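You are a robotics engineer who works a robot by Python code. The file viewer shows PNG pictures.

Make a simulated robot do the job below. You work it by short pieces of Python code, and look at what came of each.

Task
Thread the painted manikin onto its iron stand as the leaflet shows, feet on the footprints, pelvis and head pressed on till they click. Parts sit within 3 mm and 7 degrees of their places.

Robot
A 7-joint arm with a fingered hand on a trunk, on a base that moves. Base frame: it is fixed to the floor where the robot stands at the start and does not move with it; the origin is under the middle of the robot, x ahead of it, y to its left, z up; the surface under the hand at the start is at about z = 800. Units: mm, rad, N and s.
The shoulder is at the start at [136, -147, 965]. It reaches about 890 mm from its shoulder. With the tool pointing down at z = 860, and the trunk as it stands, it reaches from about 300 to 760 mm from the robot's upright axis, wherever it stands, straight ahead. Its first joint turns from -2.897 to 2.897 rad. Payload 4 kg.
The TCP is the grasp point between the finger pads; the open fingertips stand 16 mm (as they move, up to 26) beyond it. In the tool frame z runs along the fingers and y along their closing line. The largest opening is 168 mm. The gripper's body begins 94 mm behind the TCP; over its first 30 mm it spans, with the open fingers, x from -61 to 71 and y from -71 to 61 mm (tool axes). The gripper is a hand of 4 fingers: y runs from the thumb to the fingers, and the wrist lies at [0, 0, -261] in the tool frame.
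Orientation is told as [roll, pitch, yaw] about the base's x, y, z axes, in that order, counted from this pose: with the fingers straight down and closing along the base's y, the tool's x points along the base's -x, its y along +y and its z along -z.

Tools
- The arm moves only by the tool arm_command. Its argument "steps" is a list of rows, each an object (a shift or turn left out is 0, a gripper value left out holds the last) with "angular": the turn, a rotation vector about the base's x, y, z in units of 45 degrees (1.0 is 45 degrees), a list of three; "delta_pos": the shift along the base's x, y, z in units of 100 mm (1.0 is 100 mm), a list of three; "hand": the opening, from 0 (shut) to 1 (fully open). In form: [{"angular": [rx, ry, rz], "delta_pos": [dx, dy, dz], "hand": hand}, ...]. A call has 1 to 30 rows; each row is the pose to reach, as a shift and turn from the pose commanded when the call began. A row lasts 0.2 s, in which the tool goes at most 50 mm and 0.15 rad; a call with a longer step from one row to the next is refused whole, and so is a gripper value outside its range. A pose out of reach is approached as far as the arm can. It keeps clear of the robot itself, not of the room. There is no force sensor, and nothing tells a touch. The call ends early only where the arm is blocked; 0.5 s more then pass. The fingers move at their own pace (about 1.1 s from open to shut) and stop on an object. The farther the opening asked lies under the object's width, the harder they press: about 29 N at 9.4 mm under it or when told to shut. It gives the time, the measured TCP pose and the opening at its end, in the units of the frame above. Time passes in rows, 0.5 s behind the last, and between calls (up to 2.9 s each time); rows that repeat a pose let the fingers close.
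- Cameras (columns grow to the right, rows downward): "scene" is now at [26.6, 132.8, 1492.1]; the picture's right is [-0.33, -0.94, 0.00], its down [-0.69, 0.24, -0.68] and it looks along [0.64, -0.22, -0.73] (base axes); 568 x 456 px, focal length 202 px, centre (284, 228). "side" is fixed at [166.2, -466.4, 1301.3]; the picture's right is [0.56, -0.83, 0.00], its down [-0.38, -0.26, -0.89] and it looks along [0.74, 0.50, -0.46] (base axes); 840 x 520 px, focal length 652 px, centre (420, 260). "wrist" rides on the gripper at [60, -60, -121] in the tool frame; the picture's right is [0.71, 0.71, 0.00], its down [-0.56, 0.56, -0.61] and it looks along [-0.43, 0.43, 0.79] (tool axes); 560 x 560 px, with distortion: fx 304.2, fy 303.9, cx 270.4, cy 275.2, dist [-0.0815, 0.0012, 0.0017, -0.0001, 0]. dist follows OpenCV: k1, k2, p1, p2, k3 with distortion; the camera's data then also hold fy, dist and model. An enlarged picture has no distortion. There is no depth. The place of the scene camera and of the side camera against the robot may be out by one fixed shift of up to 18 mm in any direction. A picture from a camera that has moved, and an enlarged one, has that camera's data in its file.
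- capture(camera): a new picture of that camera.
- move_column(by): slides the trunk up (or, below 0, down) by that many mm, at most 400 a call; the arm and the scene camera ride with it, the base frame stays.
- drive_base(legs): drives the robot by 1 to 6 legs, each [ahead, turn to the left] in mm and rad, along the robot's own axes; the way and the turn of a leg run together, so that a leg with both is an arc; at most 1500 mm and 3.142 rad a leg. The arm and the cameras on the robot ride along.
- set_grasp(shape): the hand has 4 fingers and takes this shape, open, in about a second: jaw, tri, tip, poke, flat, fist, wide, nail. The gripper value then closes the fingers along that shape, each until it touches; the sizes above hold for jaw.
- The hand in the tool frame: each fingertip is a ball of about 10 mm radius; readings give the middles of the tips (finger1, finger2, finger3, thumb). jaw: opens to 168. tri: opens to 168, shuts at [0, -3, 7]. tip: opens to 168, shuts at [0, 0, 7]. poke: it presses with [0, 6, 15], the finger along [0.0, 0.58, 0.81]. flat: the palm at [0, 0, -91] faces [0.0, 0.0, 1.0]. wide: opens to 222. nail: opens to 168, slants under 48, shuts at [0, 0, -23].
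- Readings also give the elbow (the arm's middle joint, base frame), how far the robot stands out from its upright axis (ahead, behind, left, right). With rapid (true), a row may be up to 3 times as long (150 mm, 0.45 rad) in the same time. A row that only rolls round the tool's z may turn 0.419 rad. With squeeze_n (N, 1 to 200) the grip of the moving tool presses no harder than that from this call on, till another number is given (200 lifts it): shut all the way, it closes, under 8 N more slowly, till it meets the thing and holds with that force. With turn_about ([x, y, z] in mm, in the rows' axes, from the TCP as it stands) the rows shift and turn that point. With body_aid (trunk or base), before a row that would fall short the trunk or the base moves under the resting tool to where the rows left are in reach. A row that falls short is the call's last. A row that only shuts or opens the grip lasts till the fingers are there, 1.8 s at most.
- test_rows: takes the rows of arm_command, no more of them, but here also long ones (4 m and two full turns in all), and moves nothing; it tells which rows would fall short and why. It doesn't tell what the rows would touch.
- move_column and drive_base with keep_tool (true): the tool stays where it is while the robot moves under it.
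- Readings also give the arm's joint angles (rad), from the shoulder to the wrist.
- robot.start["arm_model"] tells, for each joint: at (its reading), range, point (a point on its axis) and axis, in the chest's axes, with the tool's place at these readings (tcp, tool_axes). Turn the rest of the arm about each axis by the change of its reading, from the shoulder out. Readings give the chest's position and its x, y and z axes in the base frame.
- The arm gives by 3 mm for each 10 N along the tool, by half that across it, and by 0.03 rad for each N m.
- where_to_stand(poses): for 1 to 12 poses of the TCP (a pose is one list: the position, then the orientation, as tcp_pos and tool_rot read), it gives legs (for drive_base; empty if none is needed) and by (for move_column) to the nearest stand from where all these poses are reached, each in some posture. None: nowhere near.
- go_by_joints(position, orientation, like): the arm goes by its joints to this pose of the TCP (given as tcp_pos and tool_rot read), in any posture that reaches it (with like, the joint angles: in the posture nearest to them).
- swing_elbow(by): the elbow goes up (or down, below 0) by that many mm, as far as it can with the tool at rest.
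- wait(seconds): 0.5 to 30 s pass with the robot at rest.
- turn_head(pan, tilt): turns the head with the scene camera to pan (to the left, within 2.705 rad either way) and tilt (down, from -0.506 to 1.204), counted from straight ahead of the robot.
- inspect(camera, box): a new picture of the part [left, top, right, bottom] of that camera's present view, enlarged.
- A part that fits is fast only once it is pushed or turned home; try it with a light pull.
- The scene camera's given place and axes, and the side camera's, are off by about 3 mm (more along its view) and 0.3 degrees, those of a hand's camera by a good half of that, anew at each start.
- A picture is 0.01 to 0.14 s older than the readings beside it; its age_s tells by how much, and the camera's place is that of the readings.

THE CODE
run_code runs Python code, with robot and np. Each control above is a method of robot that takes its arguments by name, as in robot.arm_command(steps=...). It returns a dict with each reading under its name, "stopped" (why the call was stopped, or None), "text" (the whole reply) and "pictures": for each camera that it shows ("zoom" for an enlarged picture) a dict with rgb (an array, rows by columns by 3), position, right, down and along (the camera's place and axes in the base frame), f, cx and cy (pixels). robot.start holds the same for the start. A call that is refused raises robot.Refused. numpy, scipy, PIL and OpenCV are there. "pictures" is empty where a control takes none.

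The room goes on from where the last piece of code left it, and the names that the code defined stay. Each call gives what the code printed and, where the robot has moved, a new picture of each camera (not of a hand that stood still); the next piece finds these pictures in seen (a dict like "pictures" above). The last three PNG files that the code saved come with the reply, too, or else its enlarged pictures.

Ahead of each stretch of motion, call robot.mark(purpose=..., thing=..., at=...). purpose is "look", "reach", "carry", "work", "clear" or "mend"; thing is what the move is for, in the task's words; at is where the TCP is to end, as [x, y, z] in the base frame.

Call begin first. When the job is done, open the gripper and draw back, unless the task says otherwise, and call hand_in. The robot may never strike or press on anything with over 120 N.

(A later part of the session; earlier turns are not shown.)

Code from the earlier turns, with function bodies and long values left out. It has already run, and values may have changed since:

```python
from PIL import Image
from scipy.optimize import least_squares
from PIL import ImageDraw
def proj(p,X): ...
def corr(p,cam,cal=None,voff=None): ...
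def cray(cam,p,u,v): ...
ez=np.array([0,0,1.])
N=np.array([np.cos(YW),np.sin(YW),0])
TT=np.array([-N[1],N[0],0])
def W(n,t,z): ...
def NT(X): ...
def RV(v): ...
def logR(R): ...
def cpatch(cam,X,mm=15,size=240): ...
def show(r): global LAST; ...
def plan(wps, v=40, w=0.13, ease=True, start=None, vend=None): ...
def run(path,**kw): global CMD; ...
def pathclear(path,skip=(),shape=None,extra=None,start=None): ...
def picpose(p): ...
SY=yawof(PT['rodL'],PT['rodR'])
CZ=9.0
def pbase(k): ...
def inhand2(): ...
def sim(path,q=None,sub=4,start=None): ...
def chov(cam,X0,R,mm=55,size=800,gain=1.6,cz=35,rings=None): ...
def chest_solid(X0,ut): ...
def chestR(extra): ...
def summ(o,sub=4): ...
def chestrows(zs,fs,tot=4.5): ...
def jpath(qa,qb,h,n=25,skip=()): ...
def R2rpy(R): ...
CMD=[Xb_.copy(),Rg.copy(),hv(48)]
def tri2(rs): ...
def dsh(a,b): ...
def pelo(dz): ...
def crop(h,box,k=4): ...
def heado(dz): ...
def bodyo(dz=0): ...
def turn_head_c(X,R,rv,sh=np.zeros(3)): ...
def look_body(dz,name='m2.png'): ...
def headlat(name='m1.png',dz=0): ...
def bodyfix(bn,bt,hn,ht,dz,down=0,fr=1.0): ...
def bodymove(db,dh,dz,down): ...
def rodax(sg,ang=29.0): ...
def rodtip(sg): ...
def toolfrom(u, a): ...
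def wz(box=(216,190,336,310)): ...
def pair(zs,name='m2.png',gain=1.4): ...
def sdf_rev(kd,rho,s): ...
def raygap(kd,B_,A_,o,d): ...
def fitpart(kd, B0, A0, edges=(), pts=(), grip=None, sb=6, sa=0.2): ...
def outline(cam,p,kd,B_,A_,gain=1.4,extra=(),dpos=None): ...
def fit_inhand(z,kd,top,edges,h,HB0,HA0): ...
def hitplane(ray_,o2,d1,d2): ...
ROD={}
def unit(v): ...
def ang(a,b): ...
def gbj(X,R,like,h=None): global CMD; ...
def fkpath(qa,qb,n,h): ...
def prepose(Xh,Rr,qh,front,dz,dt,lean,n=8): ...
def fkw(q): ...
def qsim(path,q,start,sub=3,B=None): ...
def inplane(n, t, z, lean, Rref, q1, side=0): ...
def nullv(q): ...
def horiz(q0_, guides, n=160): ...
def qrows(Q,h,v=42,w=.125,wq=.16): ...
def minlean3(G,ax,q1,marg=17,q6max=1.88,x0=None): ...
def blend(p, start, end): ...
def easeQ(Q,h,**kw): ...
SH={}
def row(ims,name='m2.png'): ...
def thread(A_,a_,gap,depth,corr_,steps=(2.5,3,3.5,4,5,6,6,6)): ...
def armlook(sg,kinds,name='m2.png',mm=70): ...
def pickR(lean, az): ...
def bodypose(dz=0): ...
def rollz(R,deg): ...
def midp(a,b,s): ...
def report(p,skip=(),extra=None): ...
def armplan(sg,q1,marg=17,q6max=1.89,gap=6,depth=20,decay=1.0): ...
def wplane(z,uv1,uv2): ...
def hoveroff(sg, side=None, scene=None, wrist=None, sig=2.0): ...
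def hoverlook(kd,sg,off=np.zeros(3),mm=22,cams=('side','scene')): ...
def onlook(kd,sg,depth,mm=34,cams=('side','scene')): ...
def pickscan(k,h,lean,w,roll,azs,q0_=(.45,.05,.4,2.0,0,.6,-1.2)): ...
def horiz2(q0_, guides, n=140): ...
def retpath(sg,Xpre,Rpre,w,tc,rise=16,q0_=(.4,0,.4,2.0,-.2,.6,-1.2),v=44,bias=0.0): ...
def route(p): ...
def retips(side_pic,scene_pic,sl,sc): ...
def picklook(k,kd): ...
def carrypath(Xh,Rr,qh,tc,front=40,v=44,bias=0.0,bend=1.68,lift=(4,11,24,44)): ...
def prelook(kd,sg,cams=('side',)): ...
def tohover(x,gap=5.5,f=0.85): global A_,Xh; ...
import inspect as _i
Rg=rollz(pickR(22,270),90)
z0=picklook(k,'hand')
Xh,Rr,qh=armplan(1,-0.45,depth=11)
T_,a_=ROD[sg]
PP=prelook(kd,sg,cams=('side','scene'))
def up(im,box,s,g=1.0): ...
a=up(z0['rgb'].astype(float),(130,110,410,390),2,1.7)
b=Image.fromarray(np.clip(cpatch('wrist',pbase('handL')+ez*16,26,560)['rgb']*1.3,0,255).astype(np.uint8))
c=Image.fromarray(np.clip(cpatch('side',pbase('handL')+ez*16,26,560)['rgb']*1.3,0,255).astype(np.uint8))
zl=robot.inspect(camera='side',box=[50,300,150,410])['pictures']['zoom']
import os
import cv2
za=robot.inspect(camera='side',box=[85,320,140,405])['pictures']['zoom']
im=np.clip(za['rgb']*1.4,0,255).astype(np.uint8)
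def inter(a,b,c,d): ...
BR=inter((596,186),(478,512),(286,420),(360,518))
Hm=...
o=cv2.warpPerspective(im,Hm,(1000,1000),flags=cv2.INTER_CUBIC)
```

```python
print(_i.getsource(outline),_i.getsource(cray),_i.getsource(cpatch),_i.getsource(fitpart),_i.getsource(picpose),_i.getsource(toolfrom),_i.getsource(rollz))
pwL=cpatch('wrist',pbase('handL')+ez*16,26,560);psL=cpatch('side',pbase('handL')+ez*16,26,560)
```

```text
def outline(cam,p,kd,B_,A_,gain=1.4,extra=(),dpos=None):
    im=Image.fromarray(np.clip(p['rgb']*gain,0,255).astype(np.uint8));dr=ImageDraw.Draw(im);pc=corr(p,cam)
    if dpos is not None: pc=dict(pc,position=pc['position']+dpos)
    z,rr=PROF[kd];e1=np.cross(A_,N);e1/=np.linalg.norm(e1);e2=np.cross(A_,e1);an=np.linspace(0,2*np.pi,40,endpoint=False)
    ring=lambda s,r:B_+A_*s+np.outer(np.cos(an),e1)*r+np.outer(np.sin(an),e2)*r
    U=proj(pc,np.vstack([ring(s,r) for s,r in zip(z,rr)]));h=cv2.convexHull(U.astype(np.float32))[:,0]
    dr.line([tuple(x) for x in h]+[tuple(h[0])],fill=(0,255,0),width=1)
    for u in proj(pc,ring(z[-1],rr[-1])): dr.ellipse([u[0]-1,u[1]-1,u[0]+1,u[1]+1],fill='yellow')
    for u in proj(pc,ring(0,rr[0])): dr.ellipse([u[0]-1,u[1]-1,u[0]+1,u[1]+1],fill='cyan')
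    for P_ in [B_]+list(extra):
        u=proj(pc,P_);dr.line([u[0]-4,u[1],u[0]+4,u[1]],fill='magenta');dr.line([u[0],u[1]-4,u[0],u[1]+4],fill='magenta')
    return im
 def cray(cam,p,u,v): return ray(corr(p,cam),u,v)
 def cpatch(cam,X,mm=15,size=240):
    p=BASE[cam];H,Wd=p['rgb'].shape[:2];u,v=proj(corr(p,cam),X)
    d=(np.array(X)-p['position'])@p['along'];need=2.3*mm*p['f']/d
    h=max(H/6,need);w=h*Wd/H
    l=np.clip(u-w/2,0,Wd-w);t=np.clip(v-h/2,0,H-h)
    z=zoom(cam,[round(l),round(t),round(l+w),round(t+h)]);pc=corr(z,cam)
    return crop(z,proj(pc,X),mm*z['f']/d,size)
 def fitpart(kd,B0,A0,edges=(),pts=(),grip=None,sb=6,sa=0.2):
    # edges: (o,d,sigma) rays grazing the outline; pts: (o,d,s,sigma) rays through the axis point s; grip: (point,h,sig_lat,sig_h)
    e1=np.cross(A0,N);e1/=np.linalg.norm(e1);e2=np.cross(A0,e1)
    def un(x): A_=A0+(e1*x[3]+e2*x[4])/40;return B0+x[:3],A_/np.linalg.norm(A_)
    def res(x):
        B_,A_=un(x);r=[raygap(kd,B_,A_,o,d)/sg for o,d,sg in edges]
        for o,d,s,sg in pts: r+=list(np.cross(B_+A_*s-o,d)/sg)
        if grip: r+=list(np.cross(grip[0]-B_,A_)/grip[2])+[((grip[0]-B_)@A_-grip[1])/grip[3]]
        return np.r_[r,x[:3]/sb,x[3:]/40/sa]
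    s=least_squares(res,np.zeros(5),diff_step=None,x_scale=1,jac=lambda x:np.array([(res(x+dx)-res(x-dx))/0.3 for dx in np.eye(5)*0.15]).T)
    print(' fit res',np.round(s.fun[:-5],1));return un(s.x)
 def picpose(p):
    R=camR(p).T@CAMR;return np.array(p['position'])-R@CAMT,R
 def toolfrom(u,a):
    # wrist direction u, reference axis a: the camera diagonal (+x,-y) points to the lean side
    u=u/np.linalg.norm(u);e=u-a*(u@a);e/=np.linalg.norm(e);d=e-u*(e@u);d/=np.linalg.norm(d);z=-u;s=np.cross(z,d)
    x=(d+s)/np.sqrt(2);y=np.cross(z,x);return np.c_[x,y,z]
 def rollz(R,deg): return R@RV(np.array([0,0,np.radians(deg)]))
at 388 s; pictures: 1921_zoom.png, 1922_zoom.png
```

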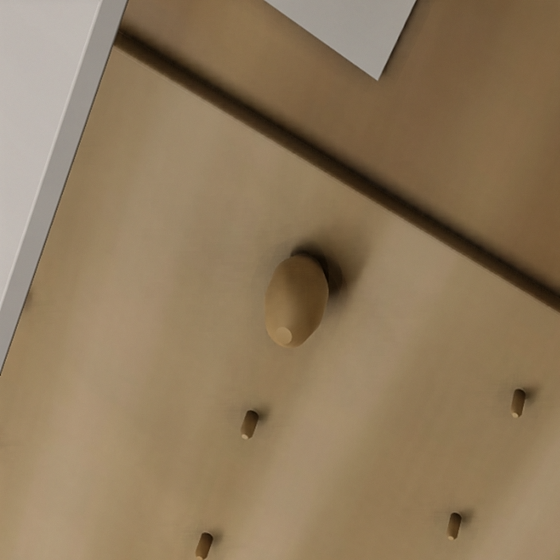

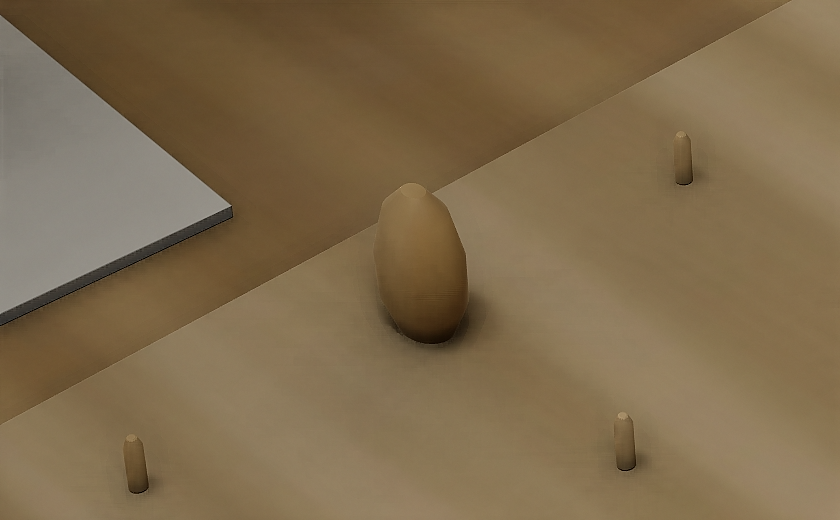

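```python
AN=np.linspace(0,2*np.pi,48,endpoint=False)
def eggpts(B_,A_,U_,prof):
    V_=np.cross(A_,U_);return [B_+A_*h_+np.outer(np.cos(AN),U_)*a+np.outer(np.sin(AN),V_)*b for h_,a,b in prof]
def sdist(poly,pts):
    # signed distance (px, + outside) to a convex polygon
    h=poly[ConvexHull(poly).vertices];e=np.roll(h,-1,0)-h;nn=np.c_[e[:,1],-e[:,0]];nn/=np.linalg.norm(nn,axis=1)[:,None]
    return np.array([((np.array(p_)-h)*nn).sum(1).max() for p_ in pts])
from scipy.spatial import ConvexHull
V1=dict(cam='wrist',p=z0,sil=np.array([(170,88),(215,82),(280,92),(360,113),(420,170),(490,280),(512,365),(500,410),(465,462),(420,485),(330,493),(280,480),(210,440),(130,385),(95,320),(68,255),(110,203)])/2+[130,110],top=np.array([(364,468),(380,440),(415,423),(455,422),(472,437),(455,465),(415,484),(380,485)])/2+[130,110],k='handR')
V2=dict(cam='wrist',p=pwL,sil=np.array([(860,139),(815,152),(775,187),(745,260),(738,310),(741,385),(765,425),(800,447),(835,451),(870,437),(922,375),(945,315),(953,255),(940,200),(905,155)])-[560,0],top=np.array([(773,408),(782,388),(800,382),(820,393),(830,415),(822,437),(805,442),(783,430)])-[560,0],k='handL')
V3=dict(cam='side',p=psL,sil=np.array([(1362,122),(1320,157),(1310,210),(1300,258),(1308,345),(1320,385),(1350,430),(1385,453),(1420,459),(1455,452),(1478,428),(1501,370),(1502,330),(1497,268),(1475,212),(1455,163),(1408,122)])-[1120,0],top=np.array([(1357,131),(1368,119),(1385,116),(1403,121),(1412,134),(1402,146),(1385,149),(1366,144)])-[1120,0],k='handL')
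PBR=W(526.16,38.19,807.3);PBL=pbase('handL').copy()
def eprof(x): return [(h_,r_*x[9],r_/x[9]) for h_,r_ in zip([0,x[0],x[1],x[2],x[3]],x[4:9])]
def eres(x):
    r=[]
    for i,V in enumerate((V1,V2,V3)):
        psi=x[10] if V['k']=='handR' else x[11];U_=N*np.cos(psi)+TT*np.sin(psi);rings=eggpts(PBR if V['k']=='handR' else PBL,ez,U_,eprof(x));pc=corr(V['p'],V['cam']);o=x[12+2*i:14+2*i]
        r+=list(sdist(proj(pc,np.vstack(rings))+o,V['sil']))+list(sdist(proj(pc,rings[-1])+o,V['top']))
    return np.r_[r,(x[:4]-[7,17,28,33])/2]
best=None
for ps0 in (0,.8,1.6,2.4):
    s=least_squares(eres,np.r_[7,17,28,33,5.4,8.8,9.2,6.6,2.4,1.12,ps0,ps0,np.zeros(6)])
    print(round(s.cost,1),s.x[:10].round(2),np.degrees(s.x[10:12]).round(1),s.x[12:].round(0))
    if best is None or s.cost<best.cost: best=s
EX=best.x;EP=eprof(EX);print(np.round(EP,2))
def eggdraw(cam,p,B_,A_,U_,o=(0,0),gain=1.5,extra=()):
    im=Image.fromarray(np.clip(p['rgb']*gain,0,255).astype(np.uint8));dr=ImageDraw.Draw(im);pc=corr(p,cam);rings=eggpts(B_,A_,U_,EP);P=proj(pc,np.vstack(rings))+o;h=P[ConvexHull(P).vertices]
    dr.line([tuple(x_) for x_ in h]+[tuple(h[0])],fill=(0,255,0))
    for rg,c in ((rings[-1],'yellow'),(rings[0],'cyan')):
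        for u in (proj(pc,rg)+o)[::2]: dr.ellipse([u[0]-.7,u[1]-.7,u[0]+.7,u[1]+.7],fill=c)
    for P_ in [B_]+list(extra):
        u=proj(pc,P_)+o;dr.line([u[0]-4,u[1],u[0]+4,u[1]],fill='magenta');dr.line([u[0],u[1]-4,u[0],u[1]+4],fill='magenta')
    return im
row([eggdraw(V['cam'],V['p'],PBR if V['k']=='handR' else PBL,ez,N*np.cos(EX[10+(i>0)])+TT*np.sin(EX[10+(i>0)]),EX[12+2*i:14+2*i]) for i,V in enumerate((V1,V2,V3))])
```

```text
186.4 [ 7.58 16.69 27.46 32.62  6.14  9.11  9.29  6.78  2.6   0.87] [2.8 0.3] [ 4.  2. -0. 26. -1. -1.]
185.9 [ 7.56 16.99 27.64 32.65  6.11  9.1   9.24  6.7   2.6   1.15] [93.8 90.8] [ 4.  2. -0. 26. -1. -1.]
185.9 [ 7.56 16.99 27.64 32.65  6.11  9.1   9.24  6.7   2.6   1.15] [93.8 90.8] [ 4.  2. -0. 26. -1. -1.]
186.3 [ 7.57 16.56 27.48 32.64  6.13  9.1   9.31  6.78  2.6   1.15] [92.7 90.4] [ 4.  2. -0. 26. -1. -1.]
[[ 0.    7.04  5.31]
 [ 7.56 10.48  7.9 ]
 [16.99 10.64  8.03]
 [27.64  7.71  5.82]
 [32.65  2.99  2.26]]
at 388 s; pictures: m2.png
```

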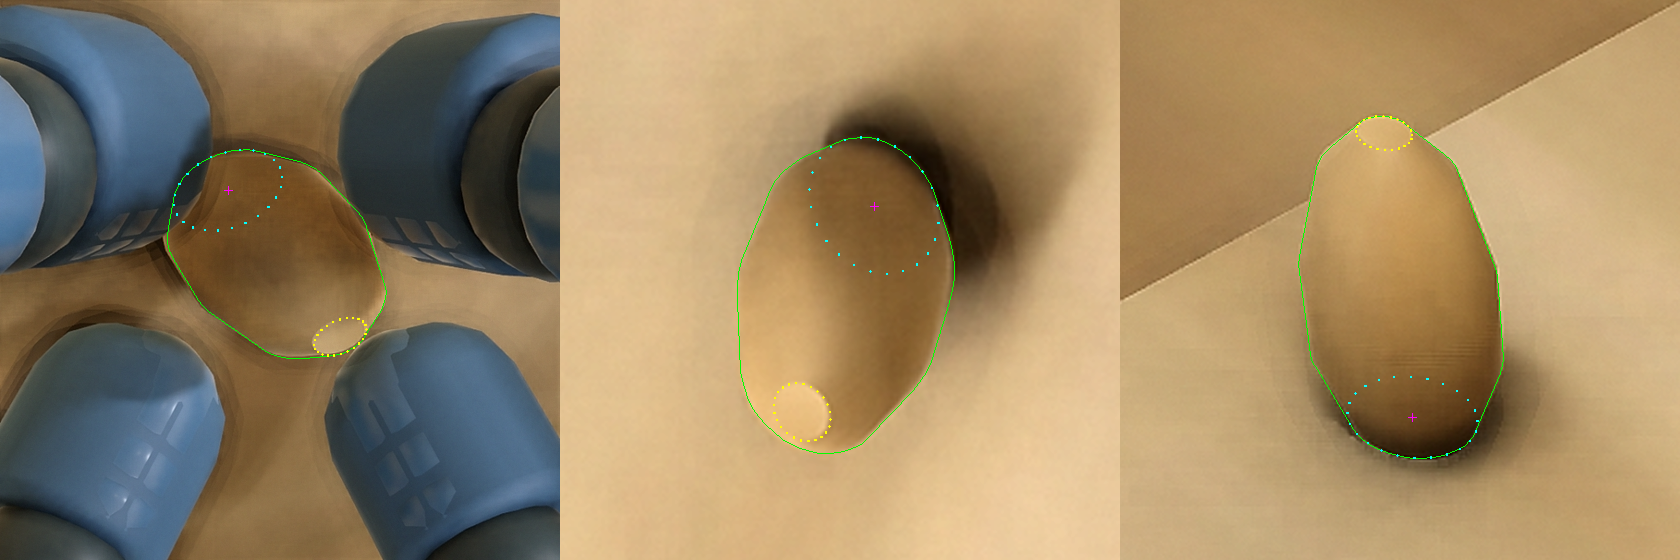

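```python
a=up(PP['in']['rgb'].astype(float),(140,140,420,420),3,1.5)
b=up(PP['side']['rgb'].astype(float),(100,200,268,368),5,1.8)
Image.fromarray(np.hstack([np.array(a),np.array(b)])).save('m1.png')
```

```text
at 388 s; pictures: m1.png
```

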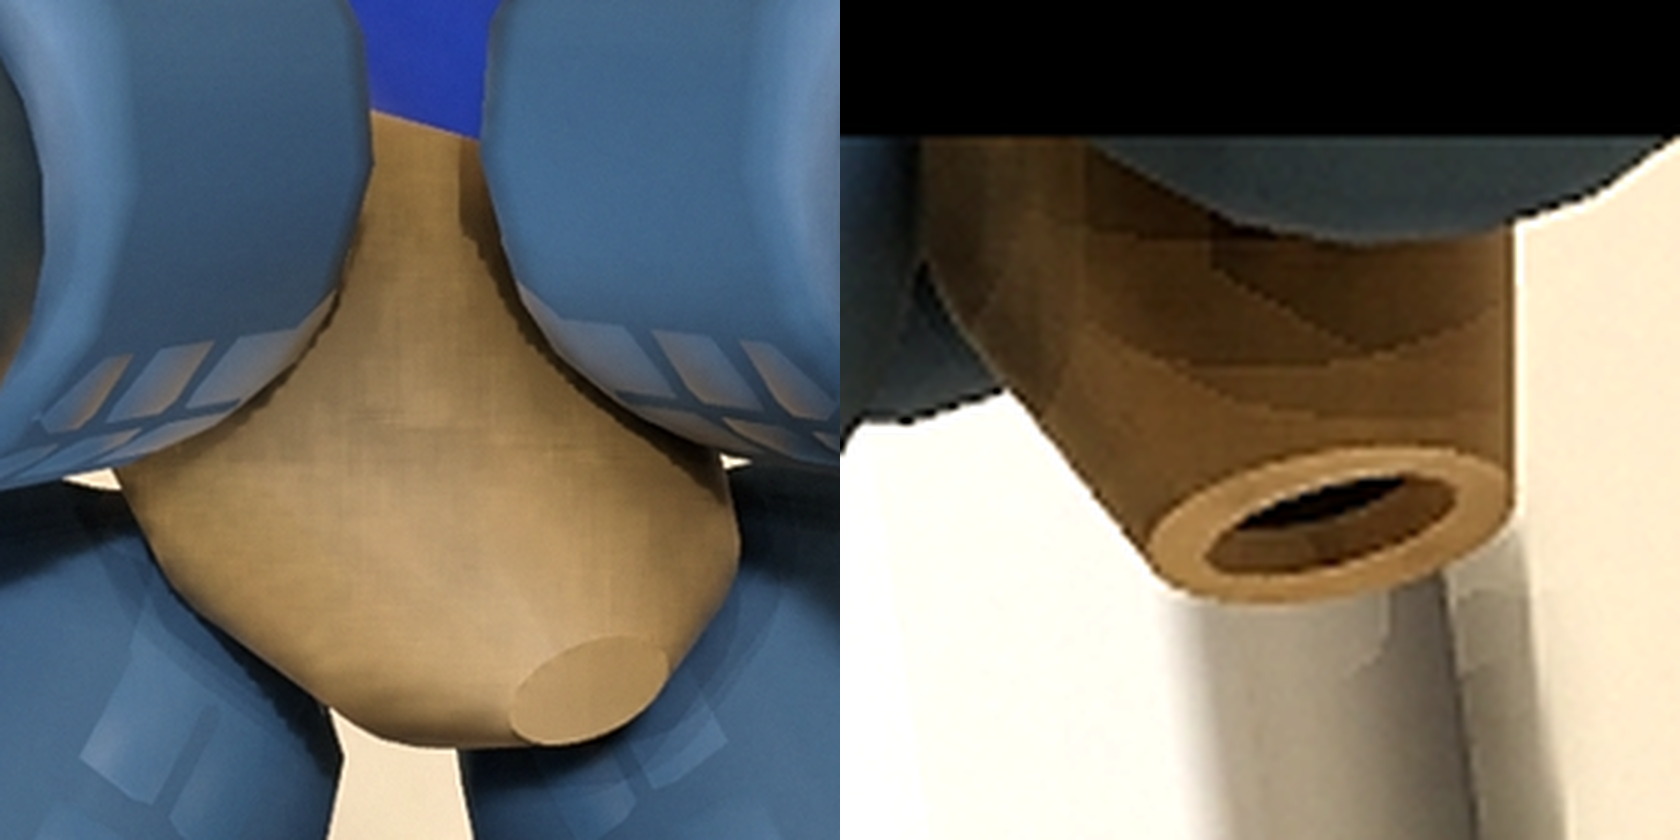

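```python
def eggfit(z,sil,top,HB0,HA0,HU0,side=None,h=17.5):
    X,R=picpose(z);pc=corr(z,'wrist');M0=np.c_[HU0,np.cross(HA0,HU0),HA0];C0=HB0+HA0*h
    def un(x): M=RV(x[3:6]/20)@M0;return C0+x[:3]-M[:,2]*h,M[:,2],M[:,0]
    def res(x):
        b,a,u=un(x);rings=eggpts(X+R@b,R@a,R@u,EP)
        r=list(sdist(proj(pc,np.vstack(rings)),sil)/1.2)+(list(sdist(proj(pc,rings[-1]),top)/1.0) if len(top) else [])
        if side:
            q=corr(side['p'],'side');B_=X+R@b+x[6:9];rings=eggpts(B_,R@a,R@u,EP)
            r+=list(sdist(proj(q,np.vstack(rings)),side['sil'])/1.2)
            if 'base' in side: r+=list(sdist(proj(q,rings[0]),side['base'])/.8)
            if 'ch' in side: r+=list(sdist(proj(q,eggpts(B_,R@a,R@u,[(0,3.6+x[9],3.6+x[9])])[0]),side['ch'])/.6)
        c=b+a*h-np.array([0,0,CZ])
        return np.r_[r,c/[1.5,1.5,2.5],x[3:6]/20/.5,x[6:9]/2,x[9]/.5]
    s=least_squares(res,np.zeros(10),jac=lambda x:np.array([(res(x+dx)-res(x-dx))/0.1 for dx in np.eye(10)*0.05]).T);b,a,u=un(s.x)
    cov=np.linalg.inv(s.jac.T@s.jac)
    print('cost %.1f n %d'%(s.cost,len(s.fun)),'B',b.round(1),'A',a.round(3),'lean %.1f'%np.degrees(np.arccos(-a[2])),'lean az %.0f major az %.0f'%(np.degrees(np.arctan2(a[1],a[0])),np.degrees(np.arctan2(u[1],u[0]))),'centre',(b+a*h).round(1),'off',NT(s.x[6:9]).round(1),'chamfer r %.1f'%(3.6+s.x[9]),'sd deg',np.degrees(np.sqrt(np.diag(cov))[3:6]/20).round(1))
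    ims=[eggdraw('wrist',z,X+R@b,R@a,R@u)]+([eggdraw('side',side['p'],X+R@b+s.x[6:9],R@a,R@u)] if side else [])
    return b,a,u,s.x[6:9],ims
A3=lambda l,s,o:np.array(l,float)/s+o
sil=A3([(374,110),(425,123),(478,140),(722,455),(740,540),(736,578),(700,635),(665,688),(620,731),(550,746),(460,748),(400,745),(355,728),(270,665),(185,602),(158,562),(120,475)],3,140)
top=A3([(510,712),(525,673),(570,645),(620,635),(655,645),(668,670),(650,705),(610,735),(550,745),(520,736)],3,140)
o_=np.array([100-168,200])
sd=dict(p=PP['side'],sil=A3([(922,265),(1005,385),(1080,475),(1150,565),(1516,230),(1516,400),(1514,510)],5,o_),base=A3([(1148,550),(1170,510),(1250,468),(1380,445),(1470,453),(1512,490),(1490,538),(1400,585),(1280,605),(1190,595)],5,o_),ch=A3([(1203,558),(1240,510),(1320,482),(1400,474),(1455,492),(1420,535),(1330,568),(1250,576)],5,o_))
a0=Rg.T@ez;u0=Rg.T@TT;print('at pick: lean az %.0f major az %.0f'%(np.degrees(np.arctan2(a0[1],a0[0])),np.degrees(np.arctan2(u0[1],u0[0]))))
b,a,u,off,ims=eggfit(PP['in'],sil,top,np.array([0,0,CZ])-a0*17.5,a0,u0)
b,a,u,off,ims=eggfit(PP['in'],sil,top,np.array([0,0,CZ])-a0*17.5,a0,u0,side=sd);row(ims)
```

```text
at pick: lean az 45 major az 45
cost 10.2 n 37 B [-3.4 -3.9 23.1] A [ 0.24  0.23 -0.94] lean 19.7 lean az 44 major az 36 centre [0.9 0.2 6.6] off [0. 0. 0.] chamfer r 3.6 sd deg [0.6 0.6 2.2]
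cost 32.8 n 62 B [-3.8 -3.7 24. ] A [ 0.24  0.25 -0.94] lean 20.2 lean az 46 major az 35 centre [0.4 0.6 7.6] off [ 1.6  1.3 -2.1] chamfer r 3.7 sd deg [0.4 0.4 1.3]
at 388 s; pictures: m2.png
```

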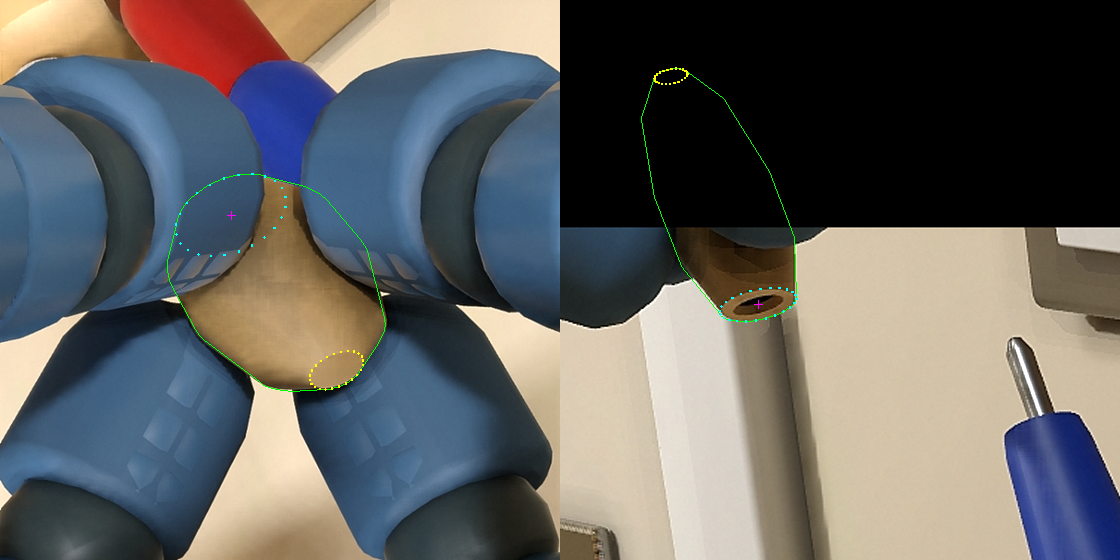

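```python
HB,HA,HU=b,a,u;HC=HB+HA*17.5
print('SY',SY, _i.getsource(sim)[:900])
def frontal():
    d=ROD[1][0]-ROD[-1][0];d[2]=0;return unit(d)
def yawerr(U_,A_,sg):
    a_=ROD[sg][1];f=frontal();e=unit(f-a_*(f@a_));g=np.cross(a_,e);v=np.cross(A_,a_);U2=RV(unit(v)*np.radians(ang(A_,a_)))@U_ if np.linalg.norm(v)>1e-6 else U_
    return (np.degrees(np.arctan2(U2@g,U2@e))+90)%180-90
print('now: yaw err %.1f piece-wire %.1f'%(yawerr(Rr@HU,Rr@HA,1),ang(Rr@HA,a_)))
def poseyaw(dn,dt,R0,yaw,sg):
    w=unit(N*dn+TT*dt+ez*np.sqrt(1-dn*dn-dt*dt));v=np.cross(-R0[:,2],w);R_=RV(unit(v)*np.radians(ang(-R0[:,2],w)))@R0
    for it in range(5): R_=rollz(R_,yawerr(R_@HU,R_@HA,sg)-yaw)
    return R_
qn=np.array(LAST['joint angles'])
for dn in (-.29,-.26,-.23):
  for dt in (.24,.18,.12):
    R_=poseyaw(dn,dt,Rr,0,1);X_=T_+a_*6-R_@HC
    oo=sim([(Xh,Rr,0)]+plan([(X_,R_,0)],start=(Xh,Rr,0),ease=False));print(dn,dt,'yaw %.1f pw %.1f turn %.0f'%(yawerr(R_@HU,R_@HA,1),ang(R_@HA,a_),np.degrees(np.linalg.norm(logR(R_@Rr.T)))),oo[-1][0],oo[-1][1],round(oo[-1][2],1),oo[-1][3].round(2))
```

```text
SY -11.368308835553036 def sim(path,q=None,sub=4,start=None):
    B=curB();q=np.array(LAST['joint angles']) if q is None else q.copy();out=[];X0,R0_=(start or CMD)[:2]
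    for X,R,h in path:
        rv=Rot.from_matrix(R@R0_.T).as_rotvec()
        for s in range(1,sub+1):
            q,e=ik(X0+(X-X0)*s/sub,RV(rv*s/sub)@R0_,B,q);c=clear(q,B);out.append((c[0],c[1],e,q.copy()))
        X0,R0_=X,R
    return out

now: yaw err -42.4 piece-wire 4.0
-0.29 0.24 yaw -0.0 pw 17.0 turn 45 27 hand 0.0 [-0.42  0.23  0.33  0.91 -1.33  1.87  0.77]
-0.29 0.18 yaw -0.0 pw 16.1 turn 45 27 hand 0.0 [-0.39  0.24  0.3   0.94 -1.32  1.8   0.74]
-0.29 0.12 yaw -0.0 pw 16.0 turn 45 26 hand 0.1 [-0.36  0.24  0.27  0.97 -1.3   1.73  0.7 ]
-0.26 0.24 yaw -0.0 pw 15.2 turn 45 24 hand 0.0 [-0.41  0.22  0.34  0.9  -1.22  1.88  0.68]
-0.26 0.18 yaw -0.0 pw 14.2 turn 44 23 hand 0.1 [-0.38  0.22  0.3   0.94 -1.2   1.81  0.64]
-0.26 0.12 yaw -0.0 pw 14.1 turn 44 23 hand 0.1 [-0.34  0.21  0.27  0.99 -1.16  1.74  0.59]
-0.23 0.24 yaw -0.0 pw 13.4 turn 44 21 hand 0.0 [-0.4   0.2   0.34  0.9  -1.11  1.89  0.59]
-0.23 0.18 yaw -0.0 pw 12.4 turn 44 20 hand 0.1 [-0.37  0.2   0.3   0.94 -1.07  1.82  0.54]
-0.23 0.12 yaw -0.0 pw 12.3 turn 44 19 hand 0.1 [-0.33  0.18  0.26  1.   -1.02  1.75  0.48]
at 388 s; pictures: none, as the robot has not moved
```

```python
x,g,lat=hoveroff(1,side=(PP['side'],197.6,305))
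Rpre=Rr.copy();Rr=poseyaw(-.24,.17,Rpre,-1,1);A_=Rr@HA
print('yaw %.1f pw %.1f'%(yawerr(Rr@HU,A_,1),ang(A_,a_)))
Xh=T_+A_*5.5-Rr@HB-x*0.6
rv=logR(Rr@Rpre.T);B0=CMD[0]+CMD[1]@HB;B1=Xh+Rr@HB
p=[]
for s,sr,e_ in ((.08,.15,0),(.25,.33,.3),(.45,.51,.8),(.65,.69,1.3),(.82,.86,1.5),(.95,.97,1),(1,1,0)):
    R_=RV(rv*sr)@Rpre;p.append((B0+(B1-B0)*s+ez*e_-R_@HB,R_,0))
oo=sim(p);print(summ(oo),[x_[0] for x_ in oo[3::4]],[round(np.linalg.norm(logR(b_[1]@a__[1].T)),3) for a__,b_ in zip([CMD]+p,p)]);pathclear(p)
```

```text
true-cmd [ 1.35 -0.25 -1.98] reading says [ 0.46  0.45 -0.37] res [-0.   0.1  0.1] | gap 8.6 lateral [-39.29  -1.16   0.35] piece-wire 4.0
yaw -1.0 pw 12.5
shelf 16 hand err 0.1 maxstep 0.20 q5 [-1.29 -0.95] q6max 1.87 qend [-0.39  0.19  0.28  0.93 -0.95  1.84  0.45] [51, 44, 36, 28, 21, 17, 16] [np.float64(0.112), np.float64(0.135), np.float64(0.135), np.float64(0.135), np.float64(0.127), np.float64(0.082), np.float64(0.022)]
parts clear 10.3 chestp [715, 373, 1224]
at 388 s; pictures: none, as the robot has not moved
```

```python
robot.mark(purpose='carry',thing='wooden hand',at=[float(x_) for x_ in Xh])
r=run(p)
def egglook(sg,off,cams=('side',),mm=20,at=None):
    T_,a_=ROD[sg];B_=CMD[0]+CMD[1]@HB+off;P={c:cpatch(c,T_+a_*2 if at is None else at,mm,560) for c in cams};ims=[eggdraw(c,P[c],B_,CMD[1]@HA,CMD[1]@HU,extra=[T_]) for c in P]
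    z=P['in']=wz();X,R=picpose(z);ims.append(eggdraw('wrist',z,X+R@HB,R@HA,R@HU,extra=[T_-a_*s for s in range(0,112,16)]));row(ims);return P
HP=egglook(1,x*.6,cams=('side','scene'))
ps,ks=None,None
zt=cpatch('wrist',ROD[-1][0],15,560);Image.fromarray(zt['rgb']).save('m1.png')
```

```text
t 390.1 stop None tcp [764.1, 253.5, 1223.8] nt [ 714.39  371.16 1223.8 ] rot [0.099, -0.286, -1.105] w 14.4
 q [-0.384, 0.185, 0.274, 0.932, -0.97, 1.831, 0.476] base [160.2, 213.8, -0.168] chest [159.4, 213.1, 1105.4] trunk [-590.0, 0.0]
 tips [[17.4, -0.6, 6.0], [-0.4, 17.2, 6.9], [-18.0, -0.4, 7.2], [0.0, -15.4, 7.1]]
 err nt [-0.54 -1.91 -0.23] rot(mrad) [ 0.64 -4.95 -2.24]
at 390 s; pictures: scene, wrist, side, m2.png, m1.png
```

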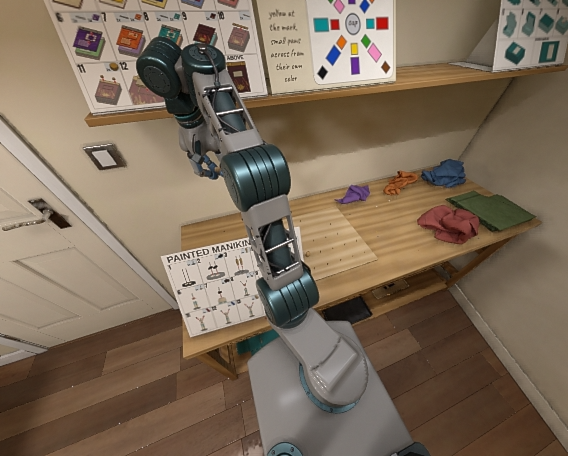

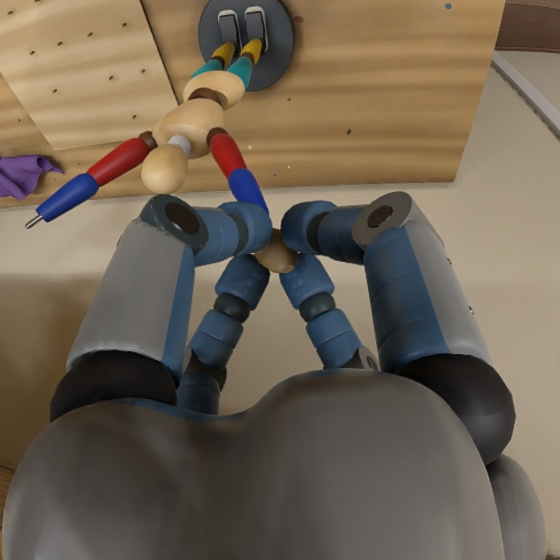

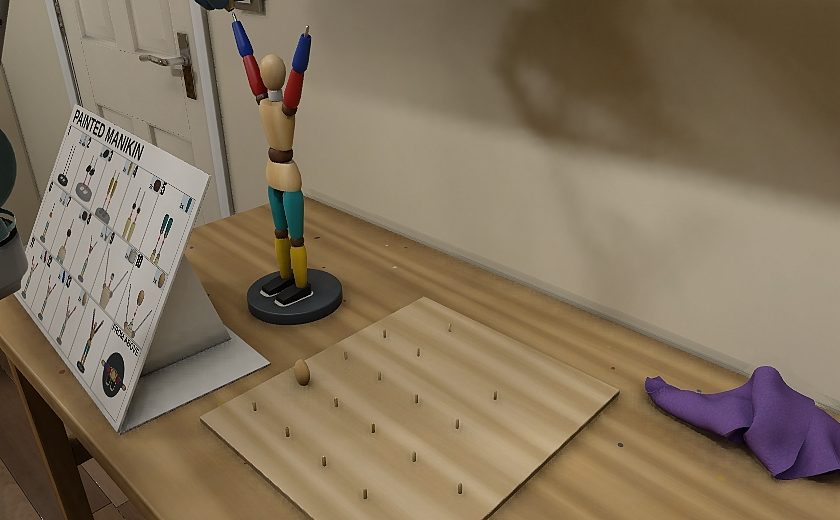

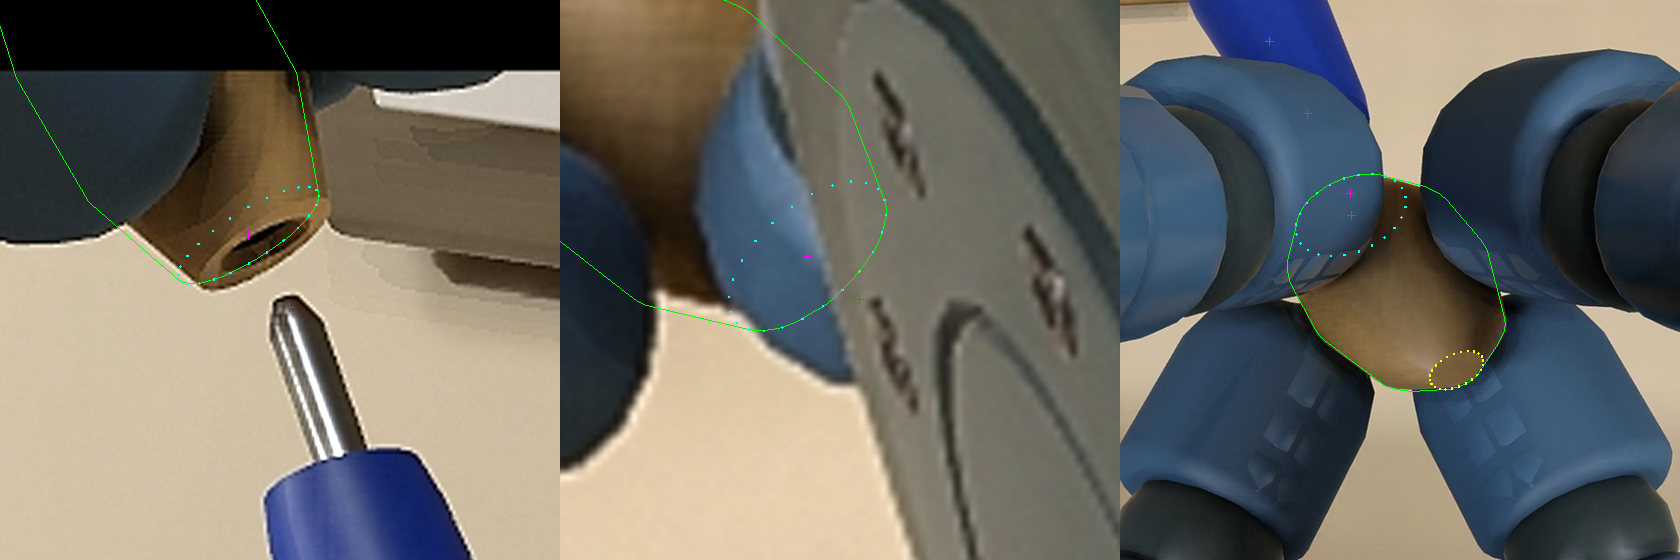

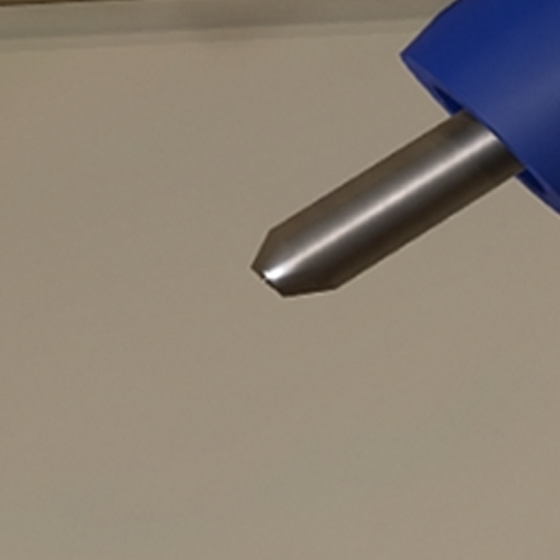

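```python
zw_=wz((186,110,346,270));X,R=picpose(zw_)
im=outline('wrist',zw_,'blue',SH[1]+a_*52,a_,extra=[T_-a_*s for s in range(0,112,16)])
im2=outline('wrist',zw_,'red',SH[1],a_,extra=[T_-a_*s for s in range(0,112,16)]);row([im,im2])
u_=proj(corr(HP['side'],'side'),T_);print(u_)
uw=proj(corr(HP['in'],'wrist'),T_-a_*32);print(uw)
dd=u_-np.array([284,299])
x,g,lat=hoveroff(1,side=(HP['side'],263+dd[0],246+dd[1]),wrist=(HP['in'],tuple(uw)))
A_=CMD[1]@HA
```

```text
[289.33 307.23]
[149.34  41.61]
true-cmd [ 0.79 -2.43 -2.24] reading says [-0.45 -1.9  -0.21] res [-0.1  0.1  0.1  0.1] | gap 3.5 lateral [-0.36 -1.28  0.67] piece-wire 12.5
at 390 s; pictures: m2.png
```

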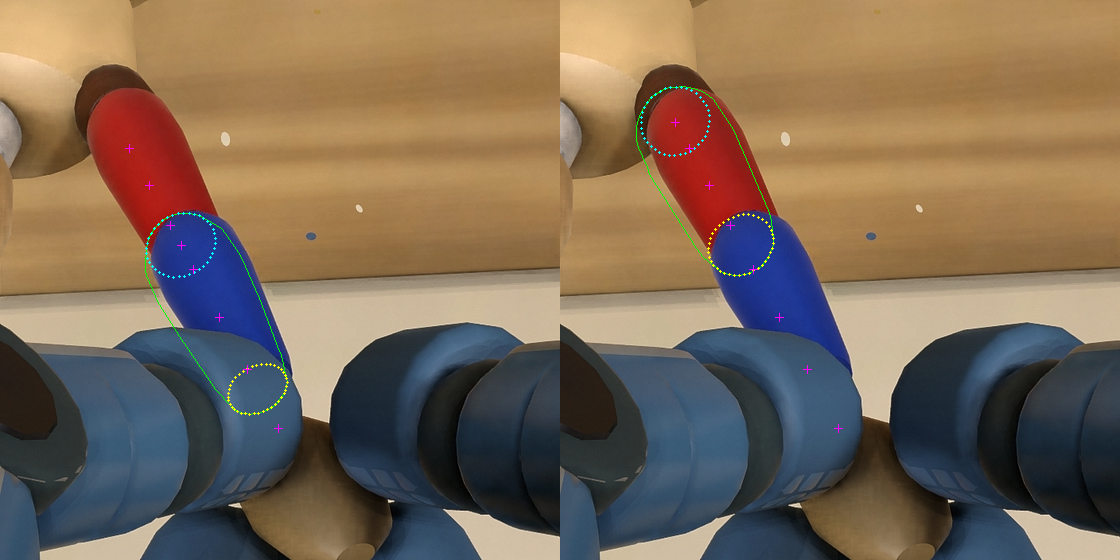

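```python
x,g,lat=hoveroff(1,side=(HP['side'],263+dd[0],246+dd[1]),wrist=(HP['in'],(uw[0]+5,uw[1]-2)))
S0=bodypose()
p=[(CMD[0]-lat-A_*s,CMD[1],0) for s in (1.0,3.0,g+1.2)]
r=run(p,squeeze_n=1.3)
HP=egglook(1,x,cams=('side',));S=bodypose()
zw_=wz((186,110,346,270));outline('wrist',zw_,'blue',SH[1]+a_*52,a_,extra=[T_-a_*s for s in range(0,112,16)]).save('m1.png')
```

```text
true-cmd [ 0.29 -3.26 -2.13] reading says [-0.45 -1.9  -0.21] res [-0.   0.   0.1 -0.1] | gap 3.2 lateral [-0.89 -1.99  0.99] piece-wire 12.5
body vs clicked (across, up): [(0.0, 0.0), (0.0, 0.0), (-0.17, 0.0), (0.17, 0.0)]
t 391.2 stop None tcp [766.0, 254.9, 1218.4] nt [ 716.04  372.84 1218.4 ] rot [0.093, -0.28, -1.104] w 12.8
 q [-0.384, 0.19, 0.279, 0.942, -0.99, 1.822, 0.496] base [160.2, 213.8, -0.168] chest [159.5, 213.2, 1105.4] trunk [-590.0, 0.0]
 tips [[18.0, 0.7, 6.4], [-0.4, 17.2, 6.9], [-18.0, -0.4, 7.2], [-0.2, -15.9, 7.9]]
 err nt [-0.52 -0.01 -0.86] rot(mrad) [ 2.13  3.23 -2.93]
body vs clicked (across, up): [(0.0, 0.0), (0.0, 0.0), (-0.17, 0.0), (0.17, 0.0)]
at 391 s; pictures: scene, wrist, side, m2.png, m1.png
```

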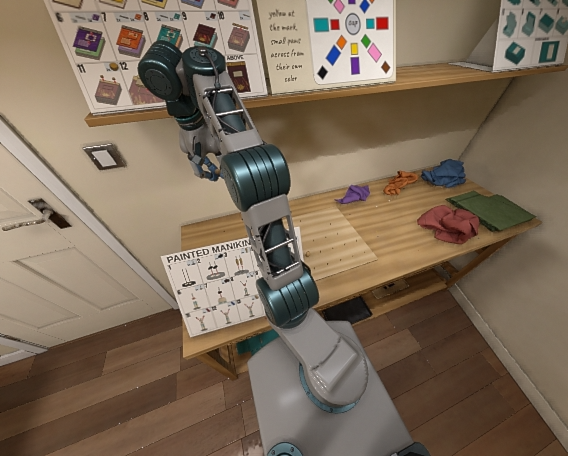

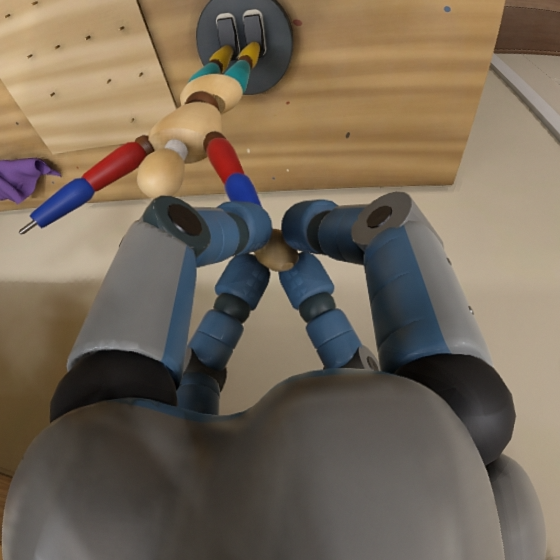

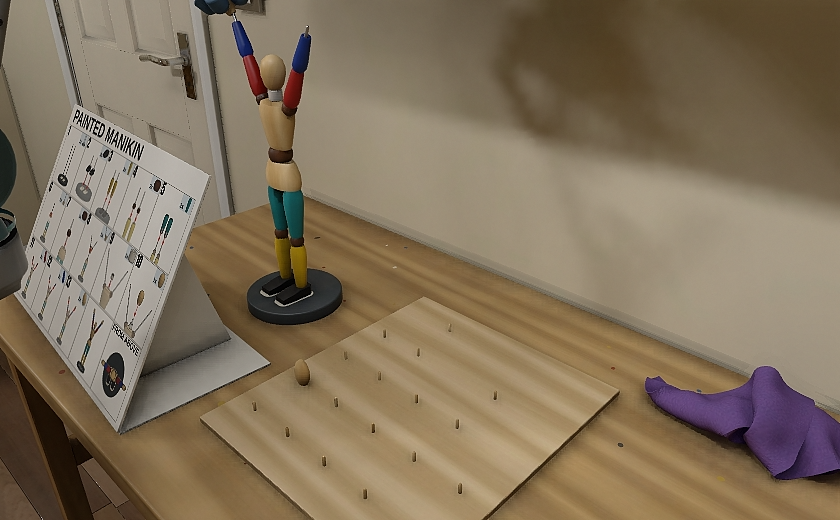

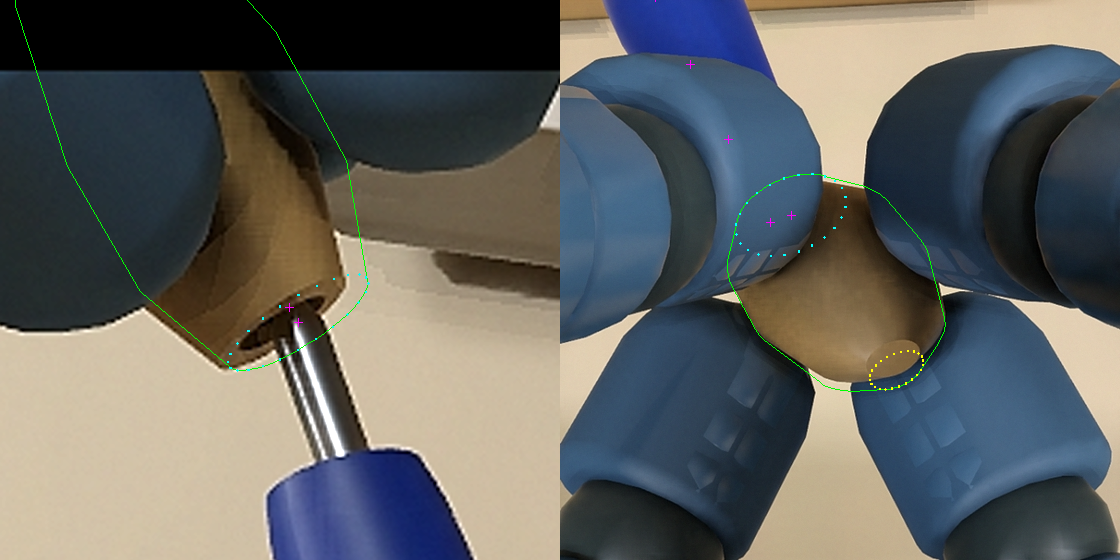

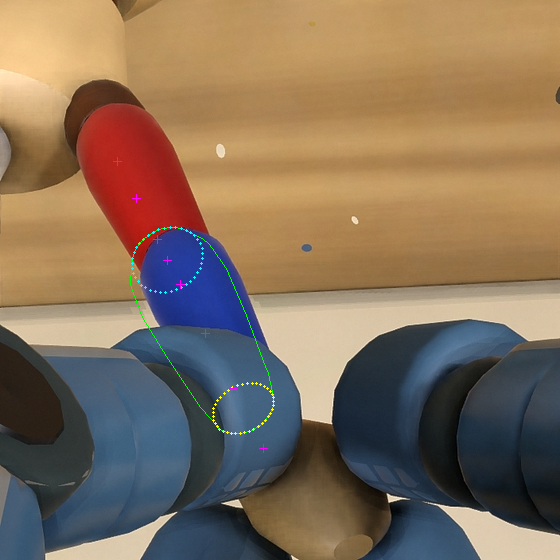

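```python
a=up(HP['in']['rgb'].astype(float),(140,140,420,420),3,1.9)
b=up(HP['side']['rgb'].astype(float),(120,140,400,420),3,1.8)
Image.fromarray(np.hstack([np.array(a),np.array(b)])).save('m1.png')
```

```text
at 391 s; pictures: m1.png
```

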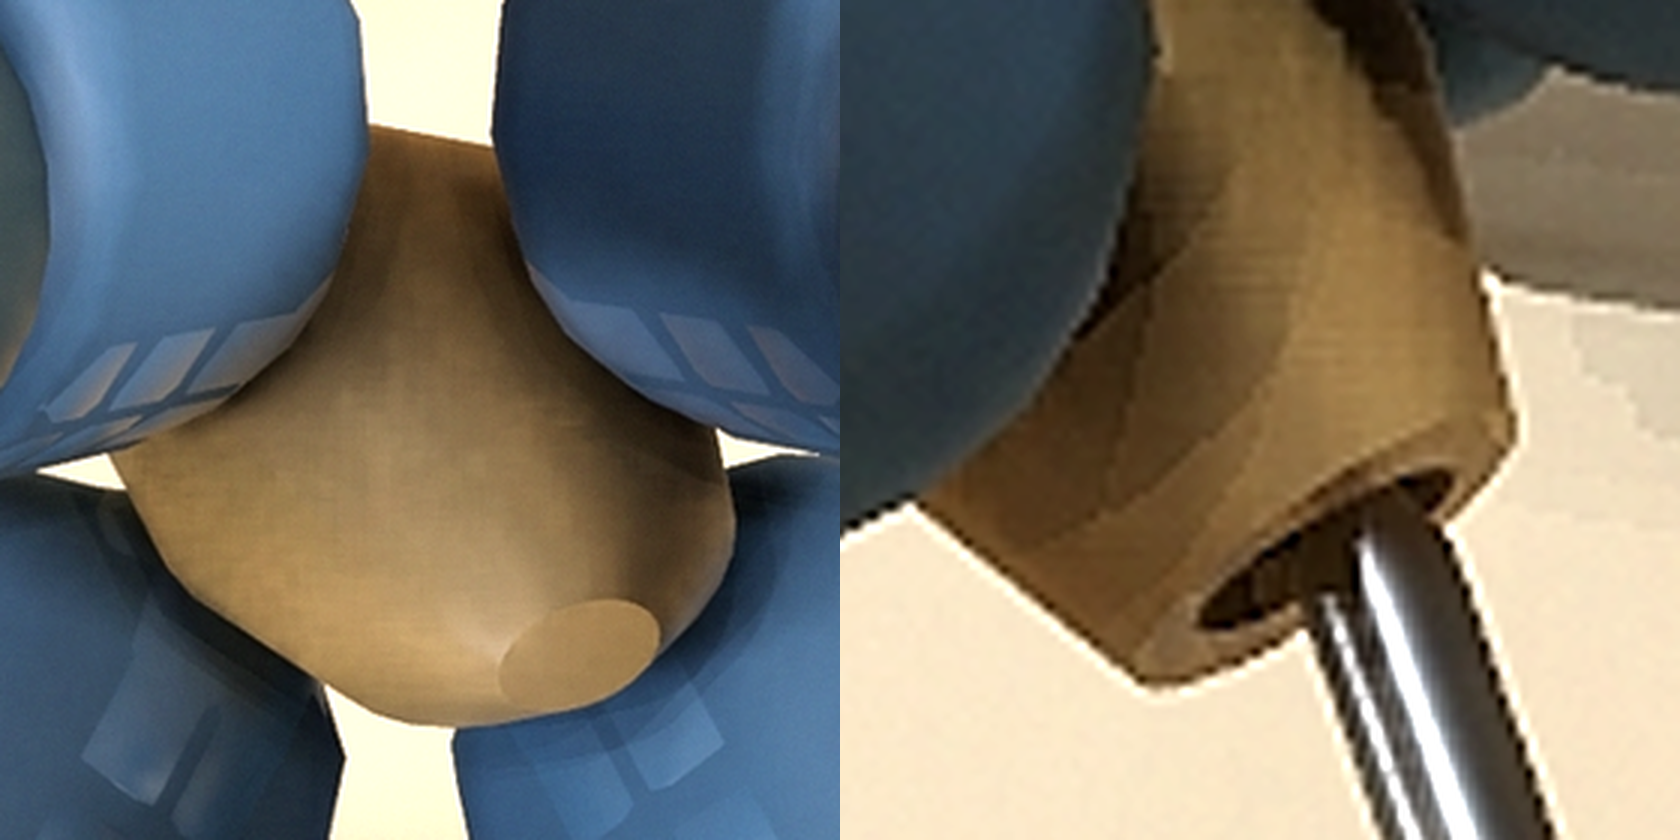

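```python
sil=A3([(372,125),(430,136),(490,149),(717,435),(735,520),(728,565),(700,608),(665,645),(625,688),(575,711),(510,724),(440,727),(380,716),(330,688),(250,635),(190,592),(160,555),(112,458)],3,140)
top=A3([(498,682),(512,645),(555,613),(605,598),(645,608),(661,632),(645,668),(605,698),(545,712),(510,703)],3,140)
o_=np.array([120-280,140])
sd=dict(p=HP['side'],sil=A3([(920,505),(1030,592),(1135,682),(1517,410),(1490,280),(1460,150)],3,o_),base=A3([(1140,685),(1165,692),(1230,672),(1295,635),(1460,512),(1505,470),(1519,432),(1490,410),(1400,440),(1190,590)],3,o_),ch=A3([(1196,622),(1235,570),(1300,520),(1380,478),(1435,466),(1453,480),(1432,515),(1290,605),(1225,632)],3,o_))
b,a,u,off,ims=eggfit(HP['in'],sil,top,HB,HA,HU,side=sd);row(ims)
HBo,HAo,HUo=HB,HA,HU;HB,HA,HU=b,a,u
uw=proj(corr(HP['in'],'wrist'),T_-a_*48)
x,g,lat=hoveroff(1,side=(HP['side'],(1325/3-160)+dd[0],(549/3+140)+dd[1]),wrist=(HP['in'],(uw[0]+6,uw[1]-2)))
A_=CMD[1]@HA;print('yaw %.1f pw %.1f'%(yawerr(CMD[1]@HU,A_,1),ang(A_,a_)),NT(A_-a_).round(2))
```

```text
cost 43.3 n 63 B [-4.1 -3.1 23.8] A [ 0.28  0.18 -0.94] lean 19.3 lean az 33 major az 42 centre [0.8 0.1 7.3] off [ 2.3  1.8 -1.6] chamfer r 3.7 sd deg [0.3 0.3 0.8]
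true-cmd [-0.23 -1.77 -3.08] reading says [-0.62  0.02 -0.9 ] res [-0.   0.   0.2 -0.1] | gap -0.9 lateral [ 0.    1.53 -0.88] piece-wire 16.7
yaw -7.7 pw 16.7 [-0.29  0.01 -0.04]
at 391 s; pictures: m2.png
```

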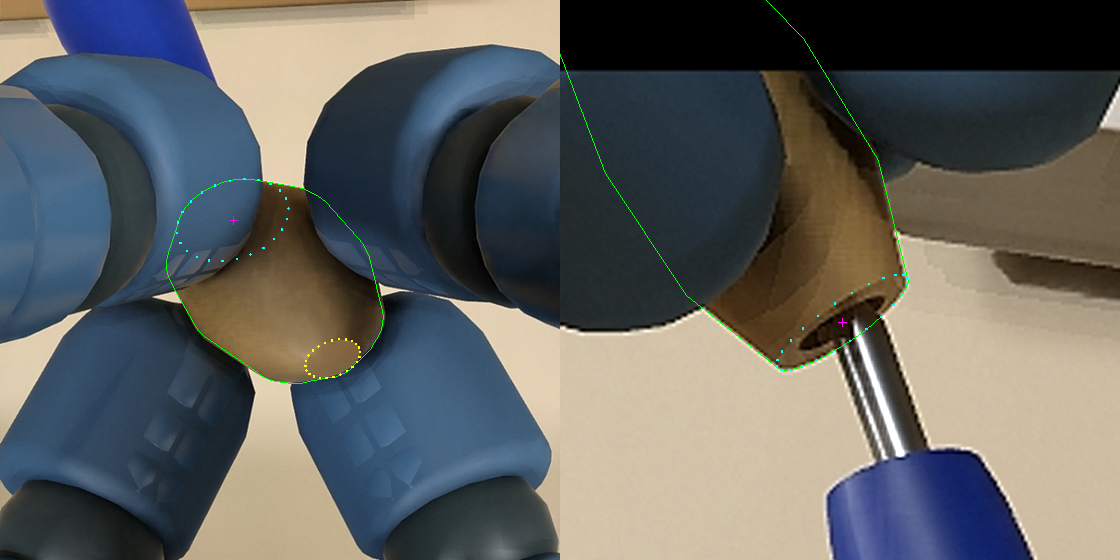

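```python
HC=HB+HA*17.5;R_s=CMD[1].copy();R_e=poseyaw(-.18,.17,R_s,1,1);rv=logR(R_e@R_s.T);em=unit(A_-a_*(A_@a_));print(np.degrees(NT(rv)).round(1),'pw rigid',ang(R_e@HA,a_))
def eggrow(d,m,sr,x):
    R_=RV(rv*sr)@R_s;m=np.radians(m);Ad=a_*np.cos(m)+em*np.sin(m);C=T_-a_*d+Ad*17.5-em*np.sin(m)*max(0,d)/2
    return (C-R_@HC-x,R_,0)
p=[eggrow(1.8,16,.2,x),eggrow(3.4,14.5,.45,x),eggrow(5,13,.7,x)]
print([NT(q_[0]-CMD[0]).round(1) for q_ in p],summ(sim(p+[eggrow(11,6,1,x)])))
r=run(p)
HP=egglook(1,x,cams=('side',));S=bodypose()
```

```text
[-1.5  4.8  7.1] pw rigid 15.981918056591317
[array([ 0.2, -1.9,  0.2]), array([ 0.9, -2.7, -1.1]), array([ 1.6, -3.5, -2.4])] shelf 12 hand err 0.1 maxstep 0.07 q5 [-0.99 -0.83] q6max 1.85 qend [-0.35  0.14  0.31  0.92 -0.83  1.85  0.22]
t 392.3 stop None tcp [767.3, 252.2, 1216.8] nt [ 717.76  370.38 1216.8 ] rot [0.032, -0.258, -0.999] w 12.5
 q [-0.361, 0.148, 0.298, 0.923, -0.845, 1.848, 0.274] base [160.2, 213.8, -0.168] chest [159.5, 213.3, 1105.4] trunk [-590.0, 0.0]
 tips [[18.0, 0.7, 6.4], [-0.4, 17.2, 6.9], [-18.0, -0.4, 7.2], [-0.2, -15.9, 7.9]]
 err nt [-0.36  0.98 -0.06] rot(mrad) [ 0.8   4.1  -0.83]
body vs clicked (across, up): [(0.0, 0.0), (0.0, 0.0), (-0.17, 0.0), (0.17, 0.0)]
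at 392 s; pictures: scene, wrist, side, m2.png
```

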